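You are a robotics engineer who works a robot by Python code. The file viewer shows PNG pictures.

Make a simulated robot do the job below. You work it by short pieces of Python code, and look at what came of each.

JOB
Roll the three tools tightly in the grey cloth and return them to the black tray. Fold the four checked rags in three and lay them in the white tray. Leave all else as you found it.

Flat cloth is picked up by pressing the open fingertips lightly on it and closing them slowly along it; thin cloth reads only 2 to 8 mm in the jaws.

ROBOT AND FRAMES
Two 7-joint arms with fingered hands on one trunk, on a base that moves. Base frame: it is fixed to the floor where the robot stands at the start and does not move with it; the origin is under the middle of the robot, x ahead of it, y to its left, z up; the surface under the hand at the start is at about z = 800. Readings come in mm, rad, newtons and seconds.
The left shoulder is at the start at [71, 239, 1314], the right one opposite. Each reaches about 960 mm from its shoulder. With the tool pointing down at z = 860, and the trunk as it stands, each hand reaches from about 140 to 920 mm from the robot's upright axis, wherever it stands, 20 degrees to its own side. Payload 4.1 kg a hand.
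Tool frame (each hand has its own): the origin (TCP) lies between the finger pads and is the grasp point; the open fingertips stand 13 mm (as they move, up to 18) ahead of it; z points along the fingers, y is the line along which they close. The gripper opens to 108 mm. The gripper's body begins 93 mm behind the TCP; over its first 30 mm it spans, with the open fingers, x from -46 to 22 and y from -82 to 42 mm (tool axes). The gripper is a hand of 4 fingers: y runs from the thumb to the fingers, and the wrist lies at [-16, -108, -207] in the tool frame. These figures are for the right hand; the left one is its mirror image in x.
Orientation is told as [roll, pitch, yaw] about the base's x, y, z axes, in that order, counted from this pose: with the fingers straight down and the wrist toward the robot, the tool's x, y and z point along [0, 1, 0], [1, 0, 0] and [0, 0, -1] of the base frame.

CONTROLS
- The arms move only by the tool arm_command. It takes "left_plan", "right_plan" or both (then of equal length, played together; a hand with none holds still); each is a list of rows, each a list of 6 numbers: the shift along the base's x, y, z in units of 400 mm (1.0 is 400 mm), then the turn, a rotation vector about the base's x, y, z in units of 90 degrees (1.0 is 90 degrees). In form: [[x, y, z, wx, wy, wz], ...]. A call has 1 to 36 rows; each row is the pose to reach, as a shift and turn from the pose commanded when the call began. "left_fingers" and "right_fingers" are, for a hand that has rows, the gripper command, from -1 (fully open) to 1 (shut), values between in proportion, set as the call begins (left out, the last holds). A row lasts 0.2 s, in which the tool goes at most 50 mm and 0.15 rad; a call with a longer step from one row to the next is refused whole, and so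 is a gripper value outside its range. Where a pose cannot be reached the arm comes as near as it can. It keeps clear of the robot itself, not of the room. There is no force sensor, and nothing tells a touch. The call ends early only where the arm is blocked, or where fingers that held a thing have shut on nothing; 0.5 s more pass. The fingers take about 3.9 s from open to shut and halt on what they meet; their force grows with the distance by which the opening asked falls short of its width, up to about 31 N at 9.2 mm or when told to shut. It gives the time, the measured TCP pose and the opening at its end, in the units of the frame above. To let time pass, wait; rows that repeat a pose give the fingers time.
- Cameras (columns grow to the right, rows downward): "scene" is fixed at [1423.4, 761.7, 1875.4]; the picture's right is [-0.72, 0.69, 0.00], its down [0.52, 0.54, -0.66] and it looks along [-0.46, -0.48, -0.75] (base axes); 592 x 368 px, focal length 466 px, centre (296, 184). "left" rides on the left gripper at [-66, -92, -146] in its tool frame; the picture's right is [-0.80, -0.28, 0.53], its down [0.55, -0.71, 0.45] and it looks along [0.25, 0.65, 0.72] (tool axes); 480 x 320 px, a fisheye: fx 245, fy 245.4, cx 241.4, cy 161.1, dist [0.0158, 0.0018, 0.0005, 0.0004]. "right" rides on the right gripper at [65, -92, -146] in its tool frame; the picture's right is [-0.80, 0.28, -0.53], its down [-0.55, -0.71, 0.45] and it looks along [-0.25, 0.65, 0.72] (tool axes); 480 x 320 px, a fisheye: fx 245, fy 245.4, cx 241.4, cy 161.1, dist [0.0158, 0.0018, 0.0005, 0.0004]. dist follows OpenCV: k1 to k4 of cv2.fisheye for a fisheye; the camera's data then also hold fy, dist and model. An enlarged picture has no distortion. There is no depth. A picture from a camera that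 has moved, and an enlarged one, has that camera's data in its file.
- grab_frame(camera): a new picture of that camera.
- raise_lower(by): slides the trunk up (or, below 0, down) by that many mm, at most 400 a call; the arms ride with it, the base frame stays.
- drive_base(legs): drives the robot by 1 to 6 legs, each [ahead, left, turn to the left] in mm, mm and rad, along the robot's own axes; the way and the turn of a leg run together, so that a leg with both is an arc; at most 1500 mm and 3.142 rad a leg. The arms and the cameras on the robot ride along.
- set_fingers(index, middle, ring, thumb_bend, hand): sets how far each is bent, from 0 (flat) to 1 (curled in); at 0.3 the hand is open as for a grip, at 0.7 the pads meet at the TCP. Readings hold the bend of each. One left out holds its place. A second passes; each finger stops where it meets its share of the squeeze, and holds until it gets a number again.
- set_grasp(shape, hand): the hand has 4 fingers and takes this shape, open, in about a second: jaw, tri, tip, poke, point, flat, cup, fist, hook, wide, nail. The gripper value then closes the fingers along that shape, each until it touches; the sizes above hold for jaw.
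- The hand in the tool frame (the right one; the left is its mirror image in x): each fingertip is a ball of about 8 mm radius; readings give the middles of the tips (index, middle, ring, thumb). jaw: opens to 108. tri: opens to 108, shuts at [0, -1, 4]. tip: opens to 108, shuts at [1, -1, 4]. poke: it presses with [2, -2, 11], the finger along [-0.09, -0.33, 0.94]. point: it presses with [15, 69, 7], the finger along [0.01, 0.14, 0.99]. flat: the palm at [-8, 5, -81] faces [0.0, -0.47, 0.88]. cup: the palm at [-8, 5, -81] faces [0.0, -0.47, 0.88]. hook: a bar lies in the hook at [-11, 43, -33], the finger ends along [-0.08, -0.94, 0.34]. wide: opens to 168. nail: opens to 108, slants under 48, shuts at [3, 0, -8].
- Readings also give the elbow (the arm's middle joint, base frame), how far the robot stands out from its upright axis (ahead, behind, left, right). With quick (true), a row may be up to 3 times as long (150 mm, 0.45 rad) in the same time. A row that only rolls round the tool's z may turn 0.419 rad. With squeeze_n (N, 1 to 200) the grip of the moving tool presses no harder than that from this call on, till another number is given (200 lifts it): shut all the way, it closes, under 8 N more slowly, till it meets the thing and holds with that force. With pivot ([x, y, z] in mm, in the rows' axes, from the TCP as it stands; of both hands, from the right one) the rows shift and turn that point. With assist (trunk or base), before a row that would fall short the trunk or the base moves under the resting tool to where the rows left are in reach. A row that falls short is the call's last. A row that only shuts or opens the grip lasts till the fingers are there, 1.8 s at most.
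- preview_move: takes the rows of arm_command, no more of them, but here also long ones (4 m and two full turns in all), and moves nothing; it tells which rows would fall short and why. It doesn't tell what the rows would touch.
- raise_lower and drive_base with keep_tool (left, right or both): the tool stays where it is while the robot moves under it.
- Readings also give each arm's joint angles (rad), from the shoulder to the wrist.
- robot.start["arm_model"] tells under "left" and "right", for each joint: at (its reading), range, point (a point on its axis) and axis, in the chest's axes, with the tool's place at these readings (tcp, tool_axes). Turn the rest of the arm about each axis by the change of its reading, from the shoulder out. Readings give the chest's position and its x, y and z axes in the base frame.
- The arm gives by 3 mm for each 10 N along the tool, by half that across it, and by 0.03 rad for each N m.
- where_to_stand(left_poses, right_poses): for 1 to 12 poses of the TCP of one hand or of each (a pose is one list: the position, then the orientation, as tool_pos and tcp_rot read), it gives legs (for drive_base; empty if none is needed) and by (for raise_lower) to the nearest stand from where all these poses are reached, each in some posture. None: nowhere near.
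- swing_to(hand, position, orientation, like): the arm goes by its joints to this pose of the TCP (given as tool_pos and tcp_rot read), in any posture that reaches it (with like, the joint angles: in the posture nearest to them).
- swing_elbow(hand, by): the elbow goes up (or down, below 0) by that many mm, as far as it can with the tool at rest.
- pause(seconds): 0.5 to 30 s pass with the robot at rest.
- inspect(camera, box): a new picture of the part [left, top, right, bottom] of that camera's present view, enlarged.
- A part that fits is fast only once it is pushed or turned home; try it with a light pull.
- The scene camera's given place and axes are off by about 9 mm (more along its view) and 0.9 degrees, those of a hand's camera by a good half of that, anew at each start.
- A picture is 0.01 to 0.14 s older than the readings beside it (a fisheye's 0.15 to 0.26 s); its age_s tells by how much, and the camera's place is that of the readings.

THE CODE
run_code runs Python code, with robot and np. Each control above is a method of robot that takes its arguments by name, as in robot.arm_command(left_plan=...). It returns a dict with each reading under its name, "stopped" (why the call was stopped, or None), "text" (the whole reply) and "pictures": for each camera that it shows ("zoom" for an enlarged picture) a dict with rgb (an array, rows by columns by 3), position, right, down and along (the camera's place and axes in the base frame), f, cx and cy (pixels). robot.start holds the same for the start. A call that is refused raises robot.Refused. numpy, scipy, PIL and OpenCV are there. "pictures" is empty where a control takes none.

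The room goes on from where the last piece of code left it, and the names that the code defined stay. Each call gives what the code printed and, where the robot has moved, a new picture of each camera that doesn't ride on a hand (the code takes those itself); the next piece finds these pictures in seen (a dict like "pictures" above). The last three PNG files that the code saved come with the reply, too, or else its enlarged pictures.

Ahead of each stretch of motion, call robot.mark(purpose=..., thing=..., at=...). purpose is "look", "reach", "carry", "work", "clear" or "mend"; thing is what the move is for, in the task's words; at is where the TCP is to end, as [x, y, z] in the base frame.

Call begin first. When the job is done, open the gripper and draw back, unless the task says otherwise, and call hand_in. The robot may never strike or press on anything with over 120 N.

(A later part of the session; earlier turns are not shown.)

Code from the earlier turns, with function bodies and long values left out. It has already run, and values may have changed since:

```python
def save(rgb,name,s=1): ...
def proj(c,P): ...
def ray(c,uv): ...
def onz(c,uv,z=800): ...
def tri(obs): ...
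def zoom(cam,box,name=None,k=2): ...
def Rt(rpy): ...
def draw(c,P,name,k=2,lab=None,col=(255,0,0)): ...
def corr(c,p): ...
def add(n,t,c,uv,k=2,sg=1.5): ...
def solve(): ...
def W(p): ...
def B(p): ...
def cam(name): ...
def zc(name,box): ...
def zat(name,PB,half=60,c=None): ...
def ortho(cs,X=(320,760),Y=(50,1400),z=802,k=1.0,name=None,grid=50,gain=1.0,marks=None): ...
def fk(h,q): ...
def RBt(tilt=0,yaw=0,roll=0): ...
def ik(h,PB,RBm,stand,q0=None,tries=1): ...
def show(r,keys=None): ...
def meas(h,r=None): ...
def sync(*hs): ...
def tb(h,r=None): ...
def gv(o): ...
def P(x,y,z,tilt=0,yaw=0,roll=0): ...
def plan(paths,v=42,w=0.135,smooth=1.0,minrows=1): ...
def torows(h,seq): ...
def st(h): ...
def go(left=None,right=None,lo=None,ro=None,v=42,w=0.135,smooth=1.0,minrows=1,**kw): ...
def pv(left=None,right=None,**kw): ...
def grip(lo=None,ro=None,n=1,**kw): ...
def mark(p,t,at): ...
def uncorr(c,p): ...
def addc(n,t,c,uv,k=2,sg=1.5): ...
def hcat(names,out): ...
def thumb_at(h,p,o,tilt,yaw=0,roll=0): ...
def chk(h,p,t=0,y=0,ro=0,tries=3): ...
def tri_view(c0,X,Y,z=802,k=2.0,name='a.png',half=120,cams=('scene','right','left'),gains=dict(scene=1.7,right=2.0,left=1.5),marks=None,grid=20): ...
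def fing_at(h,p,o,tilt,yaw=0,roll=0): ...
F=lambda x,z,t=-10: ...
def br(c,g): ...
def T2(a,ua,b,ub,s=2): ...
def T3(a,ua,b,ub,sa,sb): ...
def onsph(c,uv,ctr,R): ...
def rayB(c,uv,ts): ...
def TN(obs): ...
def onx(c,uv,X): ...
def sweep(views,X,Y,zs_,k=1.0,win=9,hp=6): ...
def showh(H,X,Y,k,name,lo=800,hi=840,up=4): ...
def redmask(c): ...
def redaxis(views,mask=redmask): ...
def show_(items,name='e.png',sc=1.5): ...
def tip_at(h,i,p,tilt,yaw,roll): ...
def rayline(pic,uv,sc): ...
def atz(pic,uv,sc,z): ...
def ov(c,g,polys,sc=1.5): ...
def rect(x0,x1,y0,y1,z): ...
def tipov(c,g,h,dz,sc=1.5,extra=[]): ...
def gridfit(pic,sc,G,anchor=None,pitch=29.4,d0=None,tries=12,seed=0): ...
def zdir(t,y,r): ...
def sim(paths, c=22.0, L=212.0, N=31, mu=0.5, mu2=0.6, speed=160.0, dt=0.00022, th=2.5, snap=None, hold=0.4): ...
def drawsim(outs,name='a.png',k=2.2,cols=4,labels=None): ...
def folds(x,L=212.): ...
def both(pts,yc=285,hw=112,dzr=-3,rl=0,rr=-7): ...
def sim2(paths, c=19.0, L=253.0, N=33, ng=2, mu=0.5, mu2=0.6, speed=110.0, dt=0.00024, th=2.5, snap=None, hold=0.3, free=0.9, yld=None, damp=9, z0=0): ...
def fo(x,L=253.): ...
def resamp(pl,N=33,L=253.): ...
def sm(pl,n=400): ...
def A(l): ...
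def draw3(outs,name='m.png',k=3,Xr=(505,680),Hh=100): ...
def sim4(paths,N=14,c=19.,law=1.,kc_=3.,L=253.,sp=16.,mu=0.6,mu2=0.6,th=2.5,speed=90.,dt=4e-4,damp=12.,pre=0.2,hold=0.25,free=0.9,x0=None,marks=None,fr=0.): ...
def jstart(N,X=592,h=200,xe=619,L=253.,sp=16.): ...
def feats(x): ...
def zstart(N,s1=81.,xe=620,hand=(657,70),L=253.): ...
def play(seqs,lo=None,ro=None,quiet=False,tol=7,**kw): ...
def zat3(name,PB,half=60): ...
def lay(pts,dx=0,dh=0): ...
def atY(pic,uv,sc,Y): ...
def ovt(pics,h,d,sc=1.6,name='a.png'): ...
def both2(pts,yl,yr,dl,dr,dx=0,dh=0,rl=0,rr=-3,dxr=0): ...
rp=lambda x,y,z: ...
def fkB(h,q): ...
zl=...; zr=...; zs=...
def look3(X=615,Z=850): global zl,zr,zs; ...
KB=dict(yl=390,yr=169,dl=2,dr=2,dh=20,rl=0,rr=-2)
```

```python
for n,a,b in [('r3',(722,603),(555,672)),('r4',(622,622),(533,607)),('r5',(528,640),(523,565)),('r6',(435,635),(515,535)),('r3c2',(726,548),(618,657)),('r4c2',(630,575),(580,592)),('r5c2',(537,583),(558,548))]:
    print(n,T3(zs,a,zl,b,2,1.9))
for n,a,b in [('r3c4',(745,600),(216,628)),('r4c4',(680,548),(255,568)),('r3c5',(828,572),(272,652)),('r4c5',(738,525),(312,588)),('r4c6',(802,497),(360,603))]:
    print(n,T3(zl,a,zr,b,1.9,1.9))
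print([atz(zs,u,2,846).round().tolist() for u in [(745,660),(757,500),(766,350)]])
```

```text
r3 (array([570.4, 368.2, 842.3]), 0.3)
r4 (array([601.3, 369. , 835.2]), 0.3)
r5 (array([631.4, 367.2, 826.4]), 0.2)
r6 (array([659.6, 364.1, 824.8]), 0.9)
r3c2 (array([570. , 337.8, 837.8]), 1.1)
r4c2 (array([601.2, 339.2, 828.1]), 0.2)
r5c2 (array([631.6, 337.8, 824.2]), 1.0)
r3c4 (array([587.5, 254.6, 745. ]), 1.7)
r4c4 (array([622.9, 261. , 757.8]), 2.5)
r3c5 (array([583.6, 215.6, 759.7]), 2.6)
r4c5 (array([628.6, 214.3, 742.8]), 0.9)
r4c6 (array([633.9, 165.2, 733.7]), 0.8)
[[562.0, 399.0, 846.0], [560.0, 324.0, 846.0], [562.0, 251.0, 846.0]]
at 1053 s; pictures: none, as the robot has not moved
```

```python
KB2=dict(KB); KB2['dh']=18
mark('work','blue checked rag',(599,390,855))
go(**both2([(660,45,16,5),(637,43,16,-15),(618,36,16,-35),(604,27,16,-50)],dx=-4,**KB2),v=13)
robot.pause(seconds=0.5)
look3(610,840)
z1=zat3('scene',(605,395,840),50); show_([(z1,1.8)],'c.png',2)
```

```text
t1054.7 left [598.6 389.1 856.3] err [ 0.1 -0.9  1. ] tilt 16.2 yaw -0.2 roll -0.2 open 0.0 tips [[601.9, 381.0, 853.2], [599.8, 399.6, 852.8], [599.3, 417.0, 855.3], [591.3, 388.0, 849.7]]
t1054.7 right [598.2 169.6 854.6] err [-0.3  0.6 -0.7] tilt 16.1 yaw 0.0 roll -1.9 open 0.0 tips [[605.6, 179.7, 849.9], [601.0, 159.9, 850.2], [598.2, 141.4, 855.1], [595.1, 171.8, 849.5]]
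at 1055 s; pictures: scene, a.png, b.png, c.png
```

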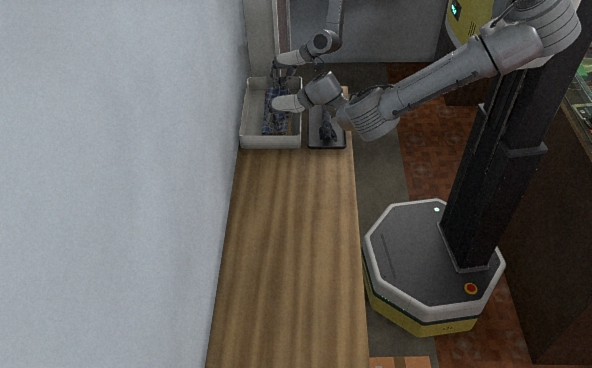

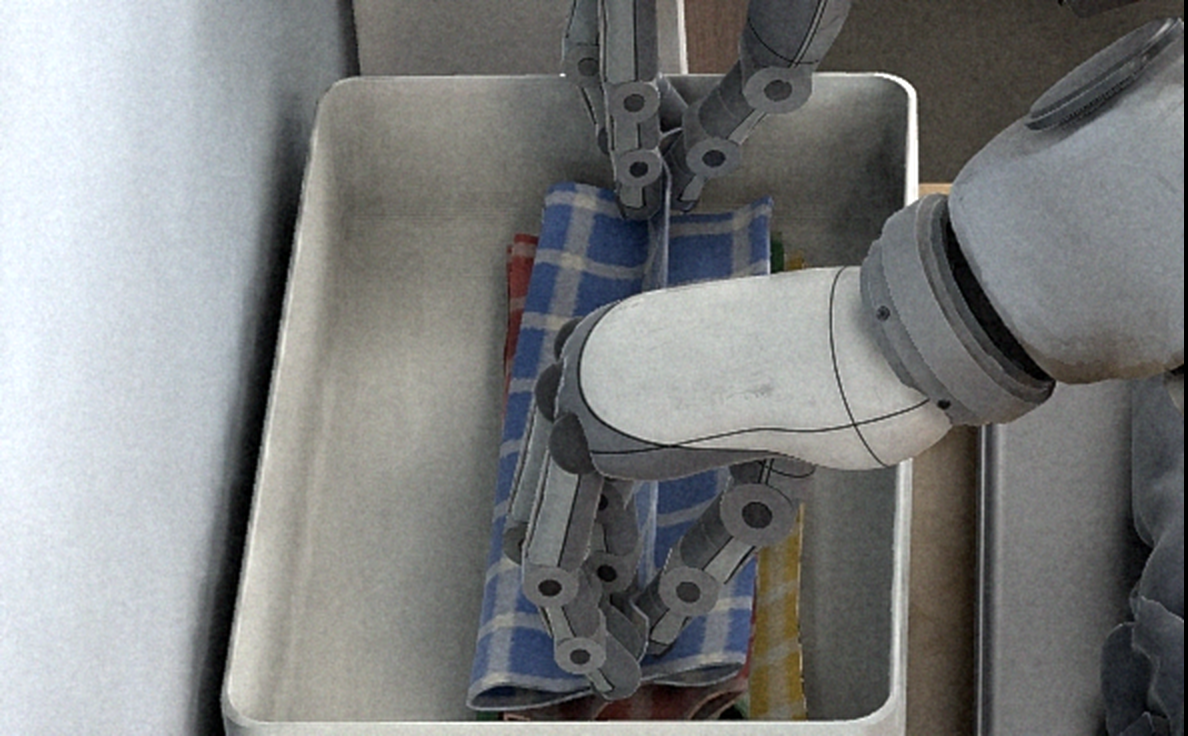

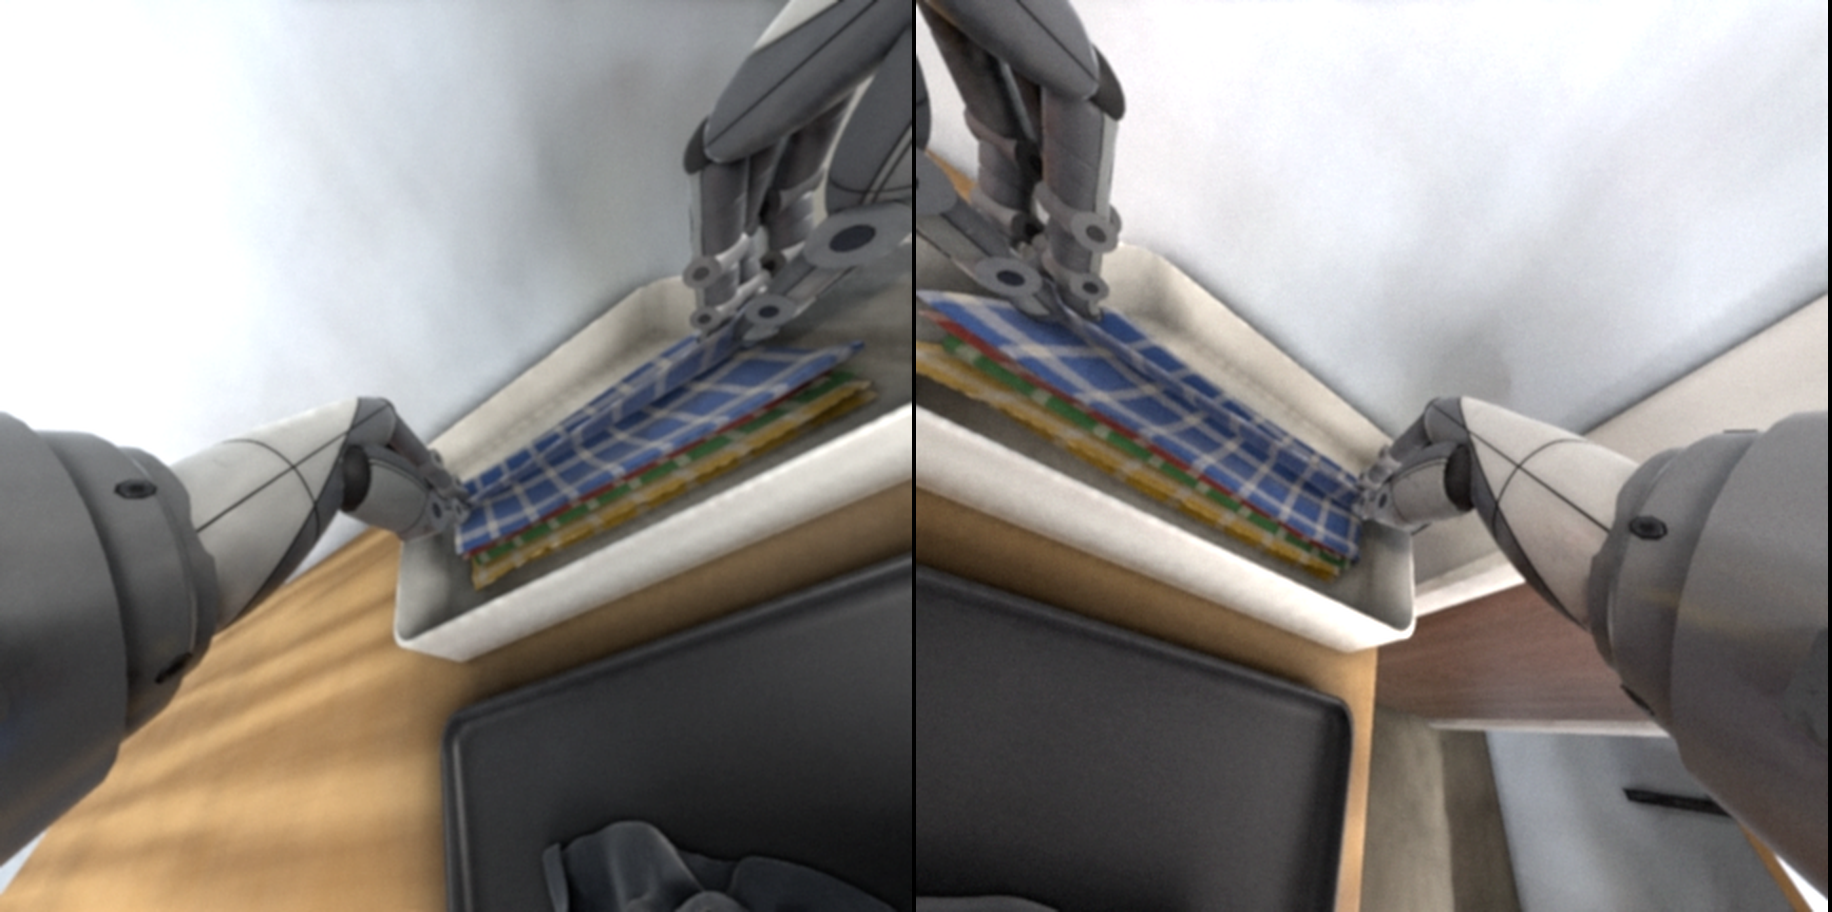

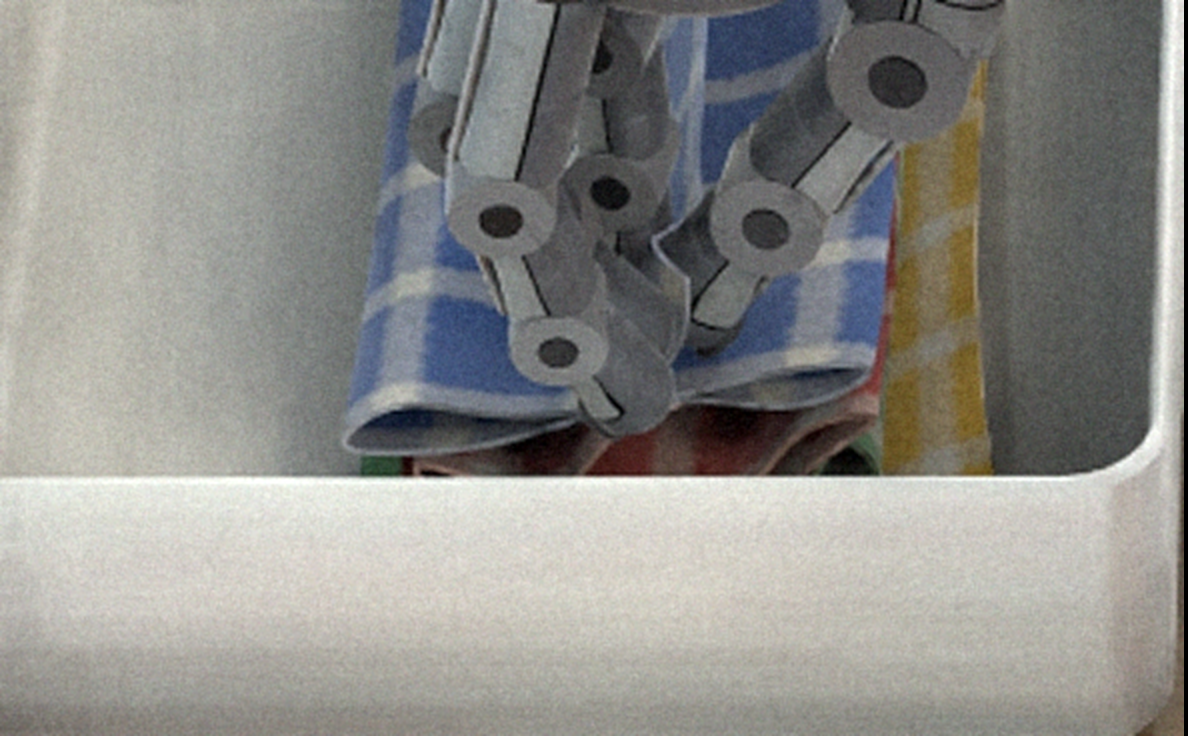

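```python
mark('clear','blue checked rag',(596,390,945))
grip(lo=20,ro=20,n=1)
go(left=[P(597,390,880,16,0,0),P(595,390,945,14,0,0)],right=[P(597,169,880,16,0,-2),P(595,169,945,14,0,-2)],v=[14,30])
robot.pause(seconds=0.5)
look3(605,835)
z1=zat3('scene',(605,385,840),50); show_([(z1,1.8)],'c.png',2)
```

```text
t1056.5 left [598.6 389.1 856.5] err [ 0.2 -0.9  1.2] tilt 16.2 yaw -0.2 roll -0.2 open 20.7 tips [[617.0, 379.9, 857.5], [617.3, 398.9, 857.2], [615.6, 416.1, 861.1], [582.1, 390.4, 848.3]]
t1056.5 right [598.3 169.4 854.7] err [-0.2  0.4 -0.6] tilt 16.0 yaw 0.0 roll -1.9 open 20.7 tips [[616.8, 177.3, 854.6], [615.8, 159.4, 855.7], [615.2, 141.3, 860.5], [580.5, 167.9, 847.1]]
t1058.0 left [594.6 389.3 946.6] err [-0.4 -0.7  1.6] tilt 14.5 yaw -0.1 roll -0.4 open 20.7 tips [[613.0, 380.1, 947.1], [613.3, 399.1, 946.7], [611.7, 416.3, 950.6], [577.8, 390.6, 938.9]]
t1058.0 right [594.9 169.2 945. ] err [-0.1  0.2  0. ] tilt 14.0 yaw -0.1 roll -1.8 open 20.1 tips [[613.4, 177.1, 944.3], [612.4, 159.3, 945.4], [611.9, 141.1, 950.1], [577.6, 167.9, 937.8]]
at 1058 s; pictures: scene, a.png, b.png, c.png
```

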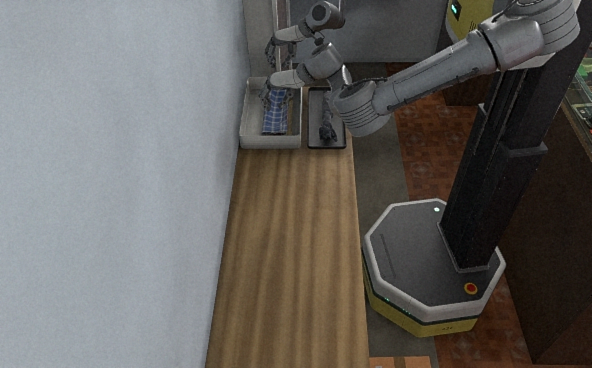

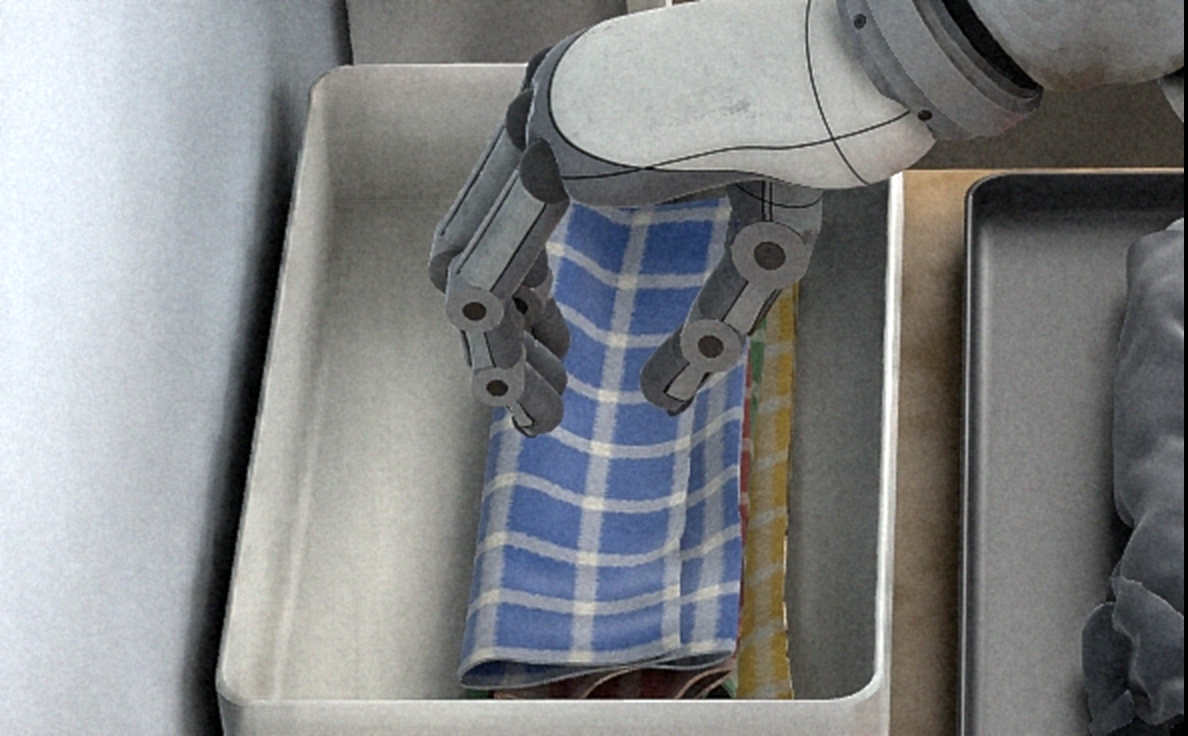

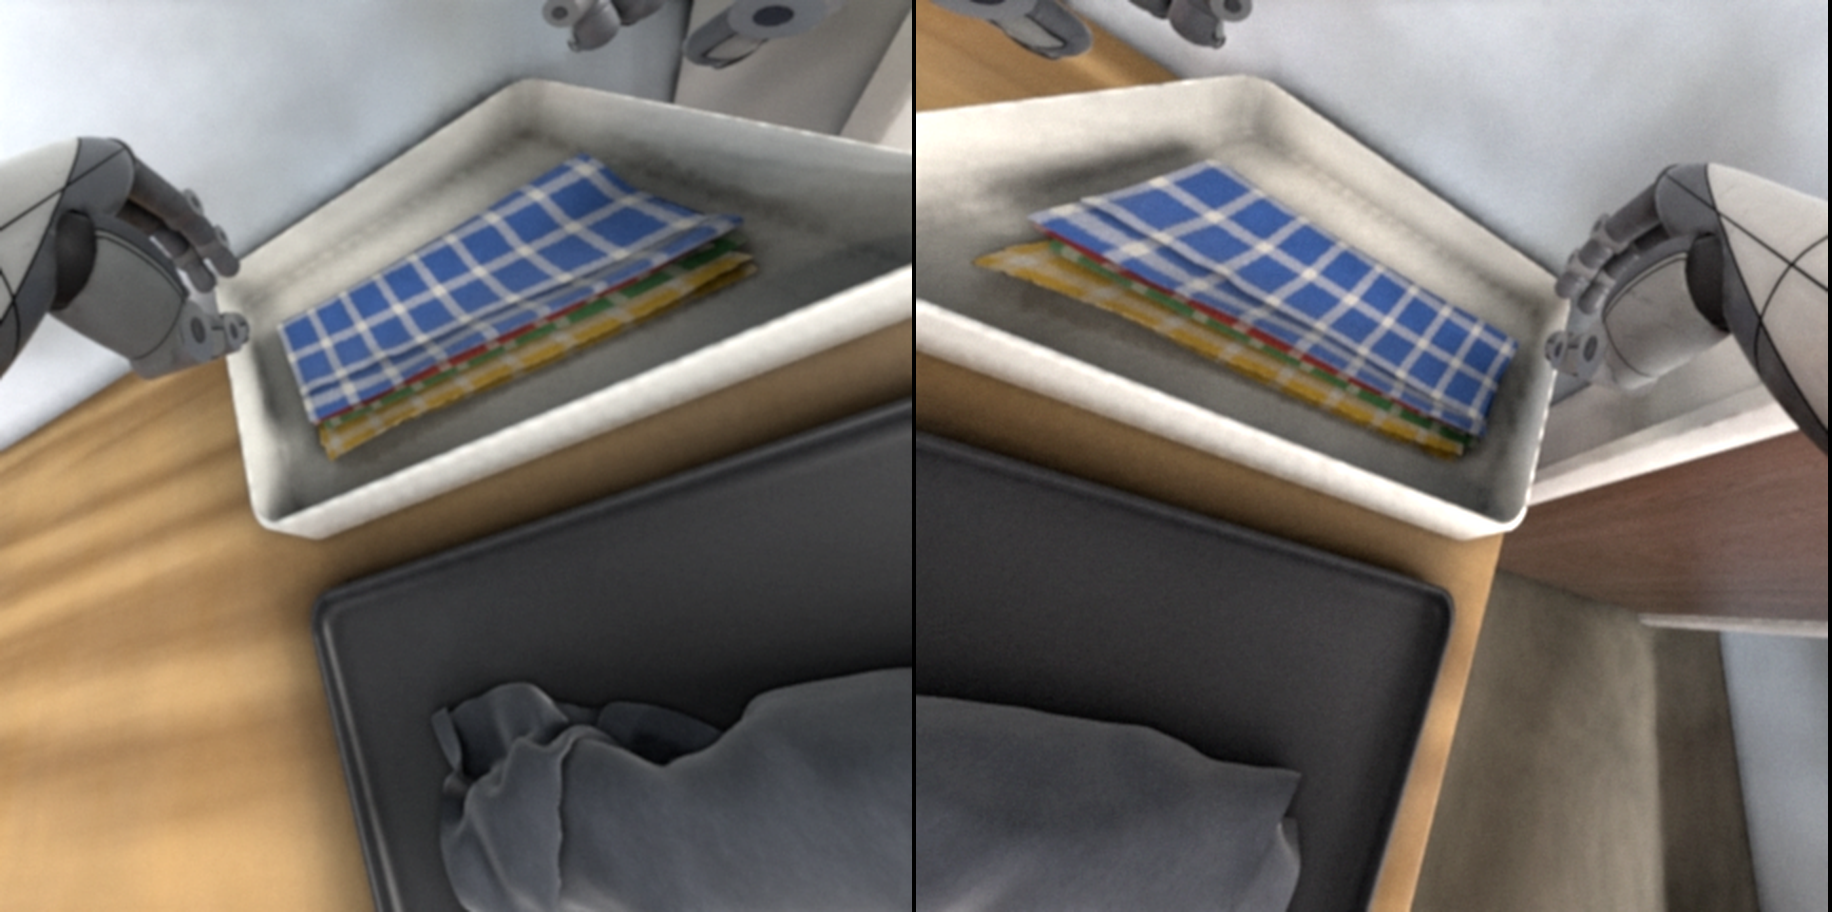

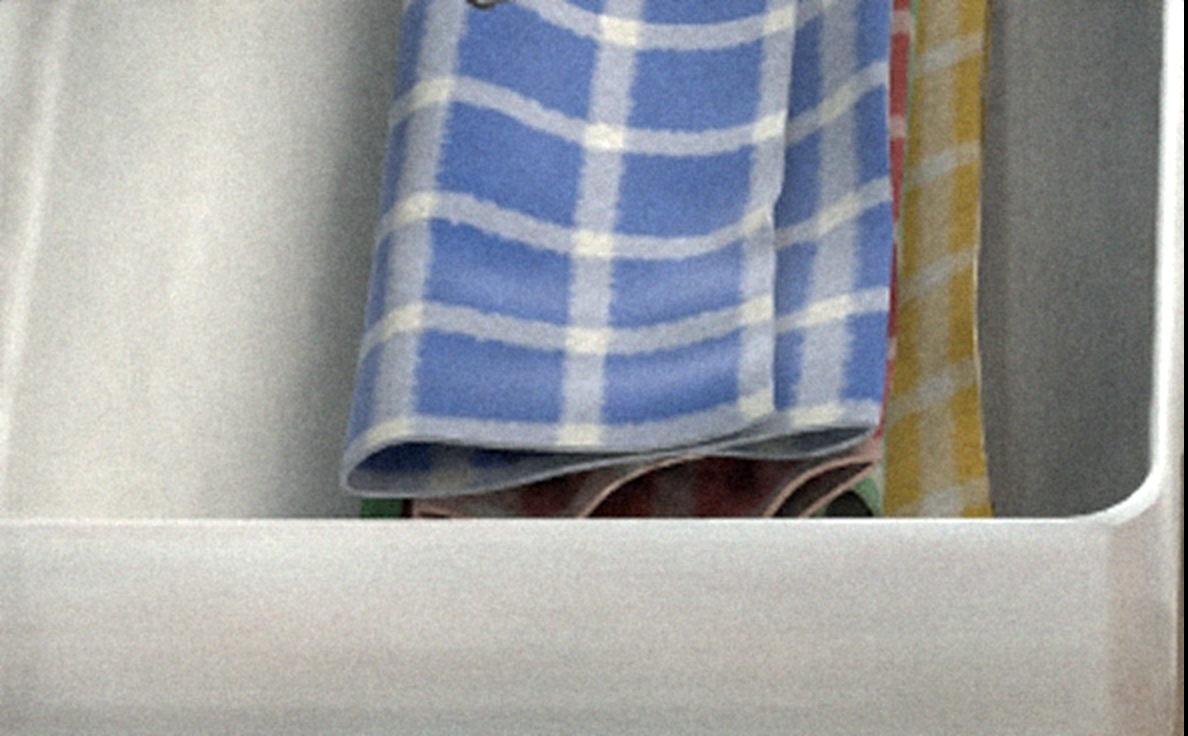

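```python
Lp=[P(570,410,1000,10,0,0),P(470,560,1070,5,0,0)]; Rp=[P(570,165,1000,10,0,0),P(470,150,1070,5,0,0)]
sq=plan({'left':Lp,'right':Rp},v=38)
t=robot.preview_move(left_plan=torows('left',sq['left']),right_plan=torows('right',sq['right']))['text']; print(t[:200])
if t.startswith('every row'):
    mark('clear','checked rags',(470,560,1070))
    go(left=Lp,right=Rp,lo=108,ro=108,v=38,squeeze_n=200,minrows=12)
    zs=zat('scene',(535,285,830),200); zl=zat('left',(500,290,820),170); zr=zat('right',(500,290,820),170)
    show_([(zs,1.6)],'a.png',2); show_([(zl,1.6),(zr,2.1)],'b.png',1.9)
    z1=zat('scene',(430,290,820),110); show_([(z1,2.0)],'c.png',2)
```

```text
every row is in reach
left fingertips at the last pose, as now bent (base frame): [[735.0, 44.0, 1069.0], [748.0, 57.0, 1069.0], [760.0, 70.0, 1072.0], [715.0, 77.0, 1066.0]]
right fingertips at the l
t1061.3 left [ 469.9  559.  1071. ] err [-0.1 -1.   1. ] tilt 5.3 yaw -0.1 roll 0.0 open 104.4 tips [[531.3, 550.3, 1072.4], [532.0, 567.9, 1072.3], [531.2, 587.1, 1077.2], [408.6, 565.4, 1062.7]]
t1061.3 right [ 469.7  149.4 1069.9] err [-0.3 -0.6 -0.1] tilt 4.8 yaw -0.3 roll 0.1 open 104.4 tips [[530.9, 158.1, 1071.1], [530.9, 139.0, 1071.0], [531.8, 121.7, 1073.8], [409.1, 142.9, 1063.1]]
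at 1061 s; pictures: scene, a.png, b.png, c.png
```

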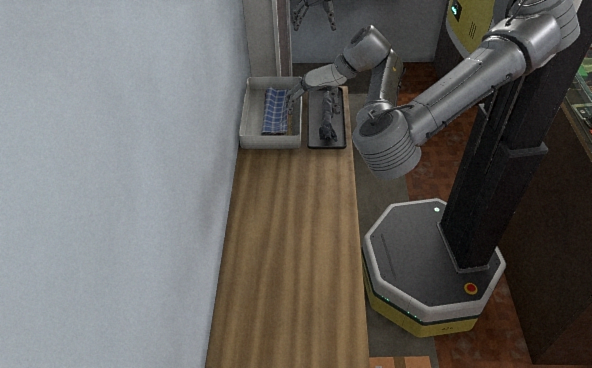

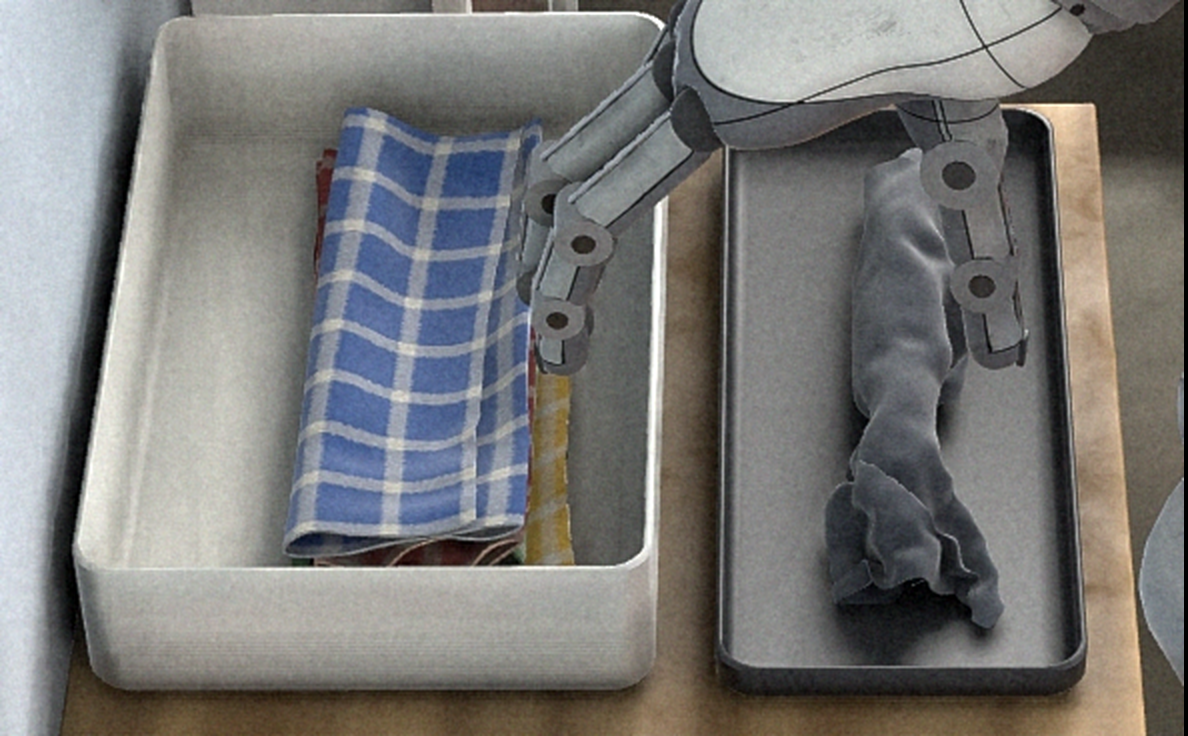

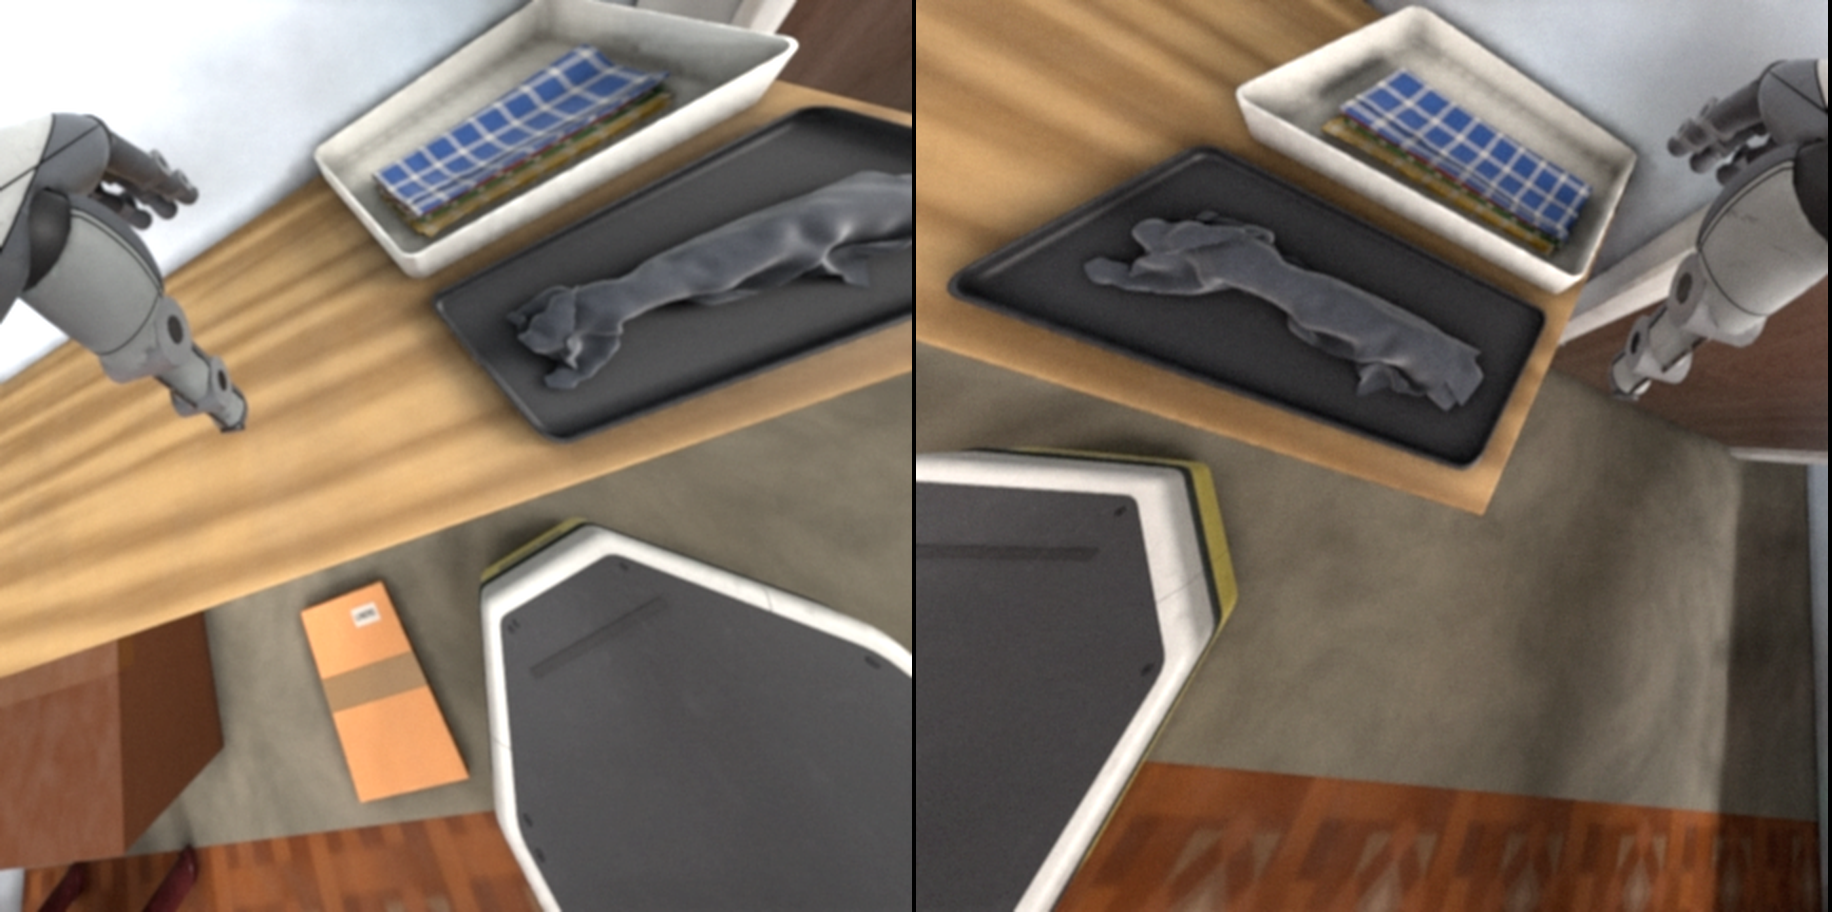

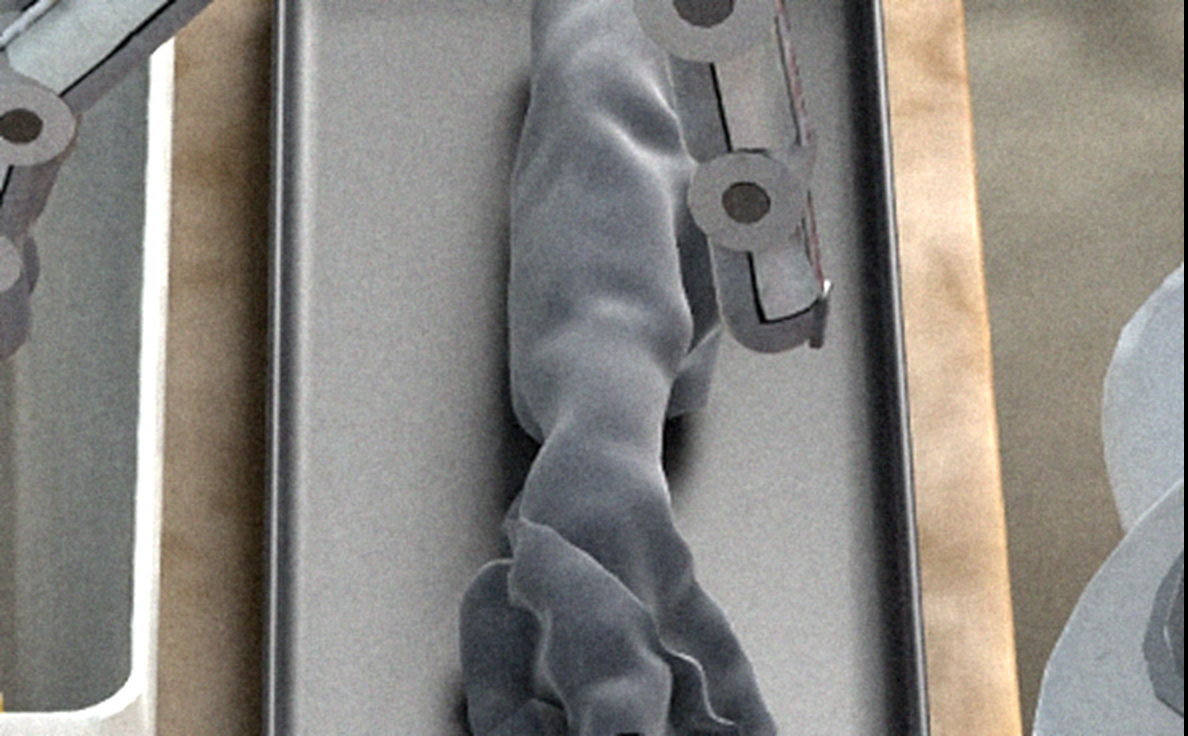

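```python
s0=robot.start['pictures']['scene']; s1=robot.grab_frame(camera='scene')['pictures']['scene']
show_([(s0,1.6),(s1,1.6)],'a.png',1.6)
z2=zat3('right',(430,290,825),100); z3=zat3('left',(430,290,825),100); show_([(z3,2.2),(z2,3.0)],'b.png',1.9)
```

```text
at 1061 s; pictures: a.png, b.png
```

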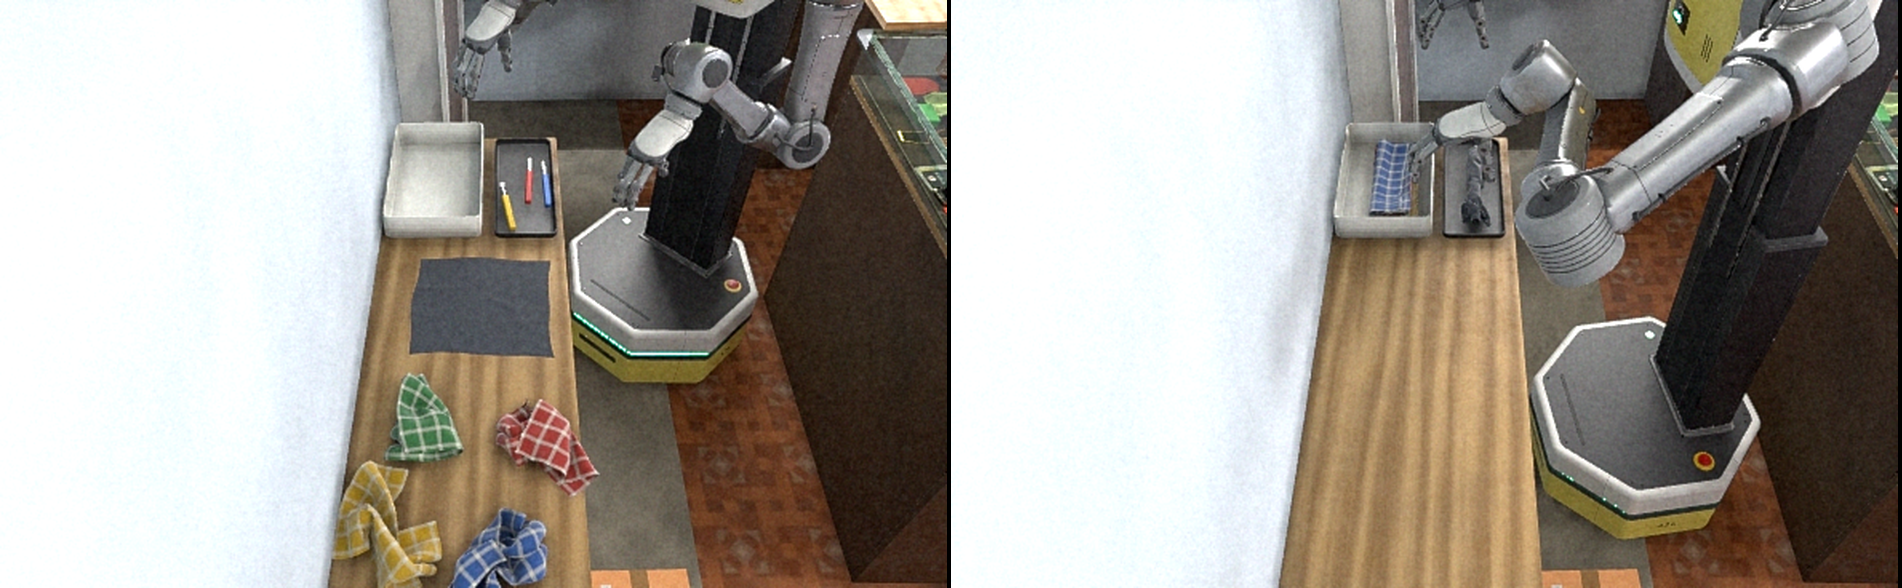

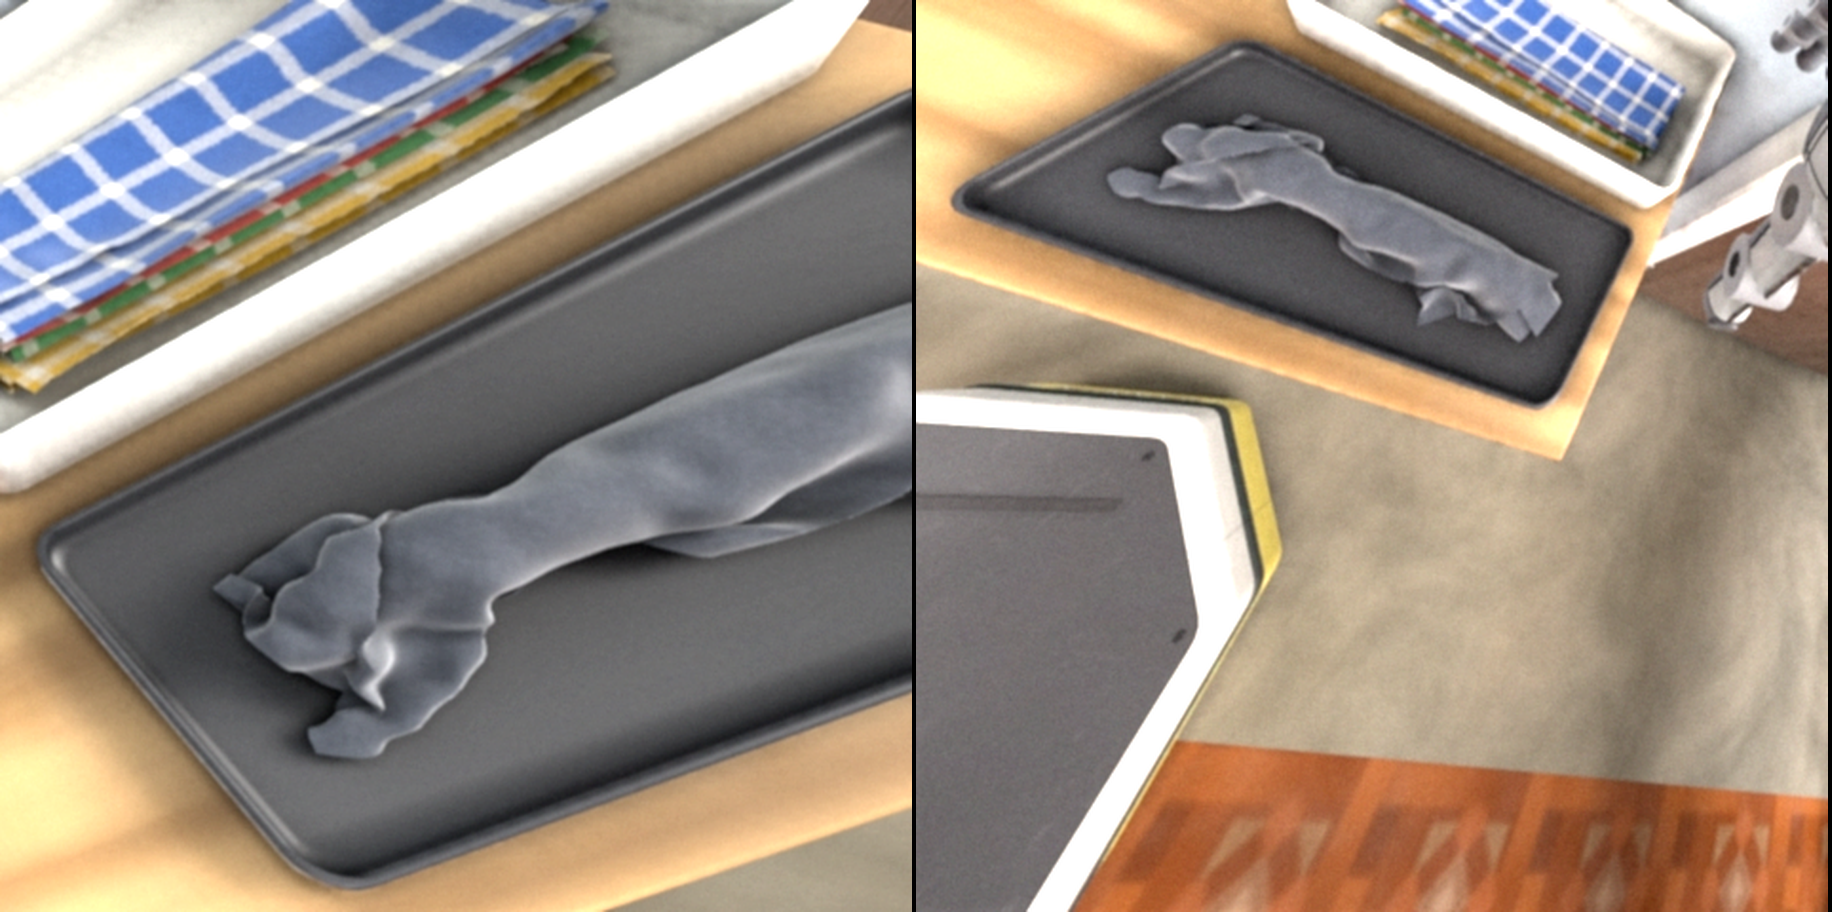

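Request:
hand_in()

```text
Handed in.
```

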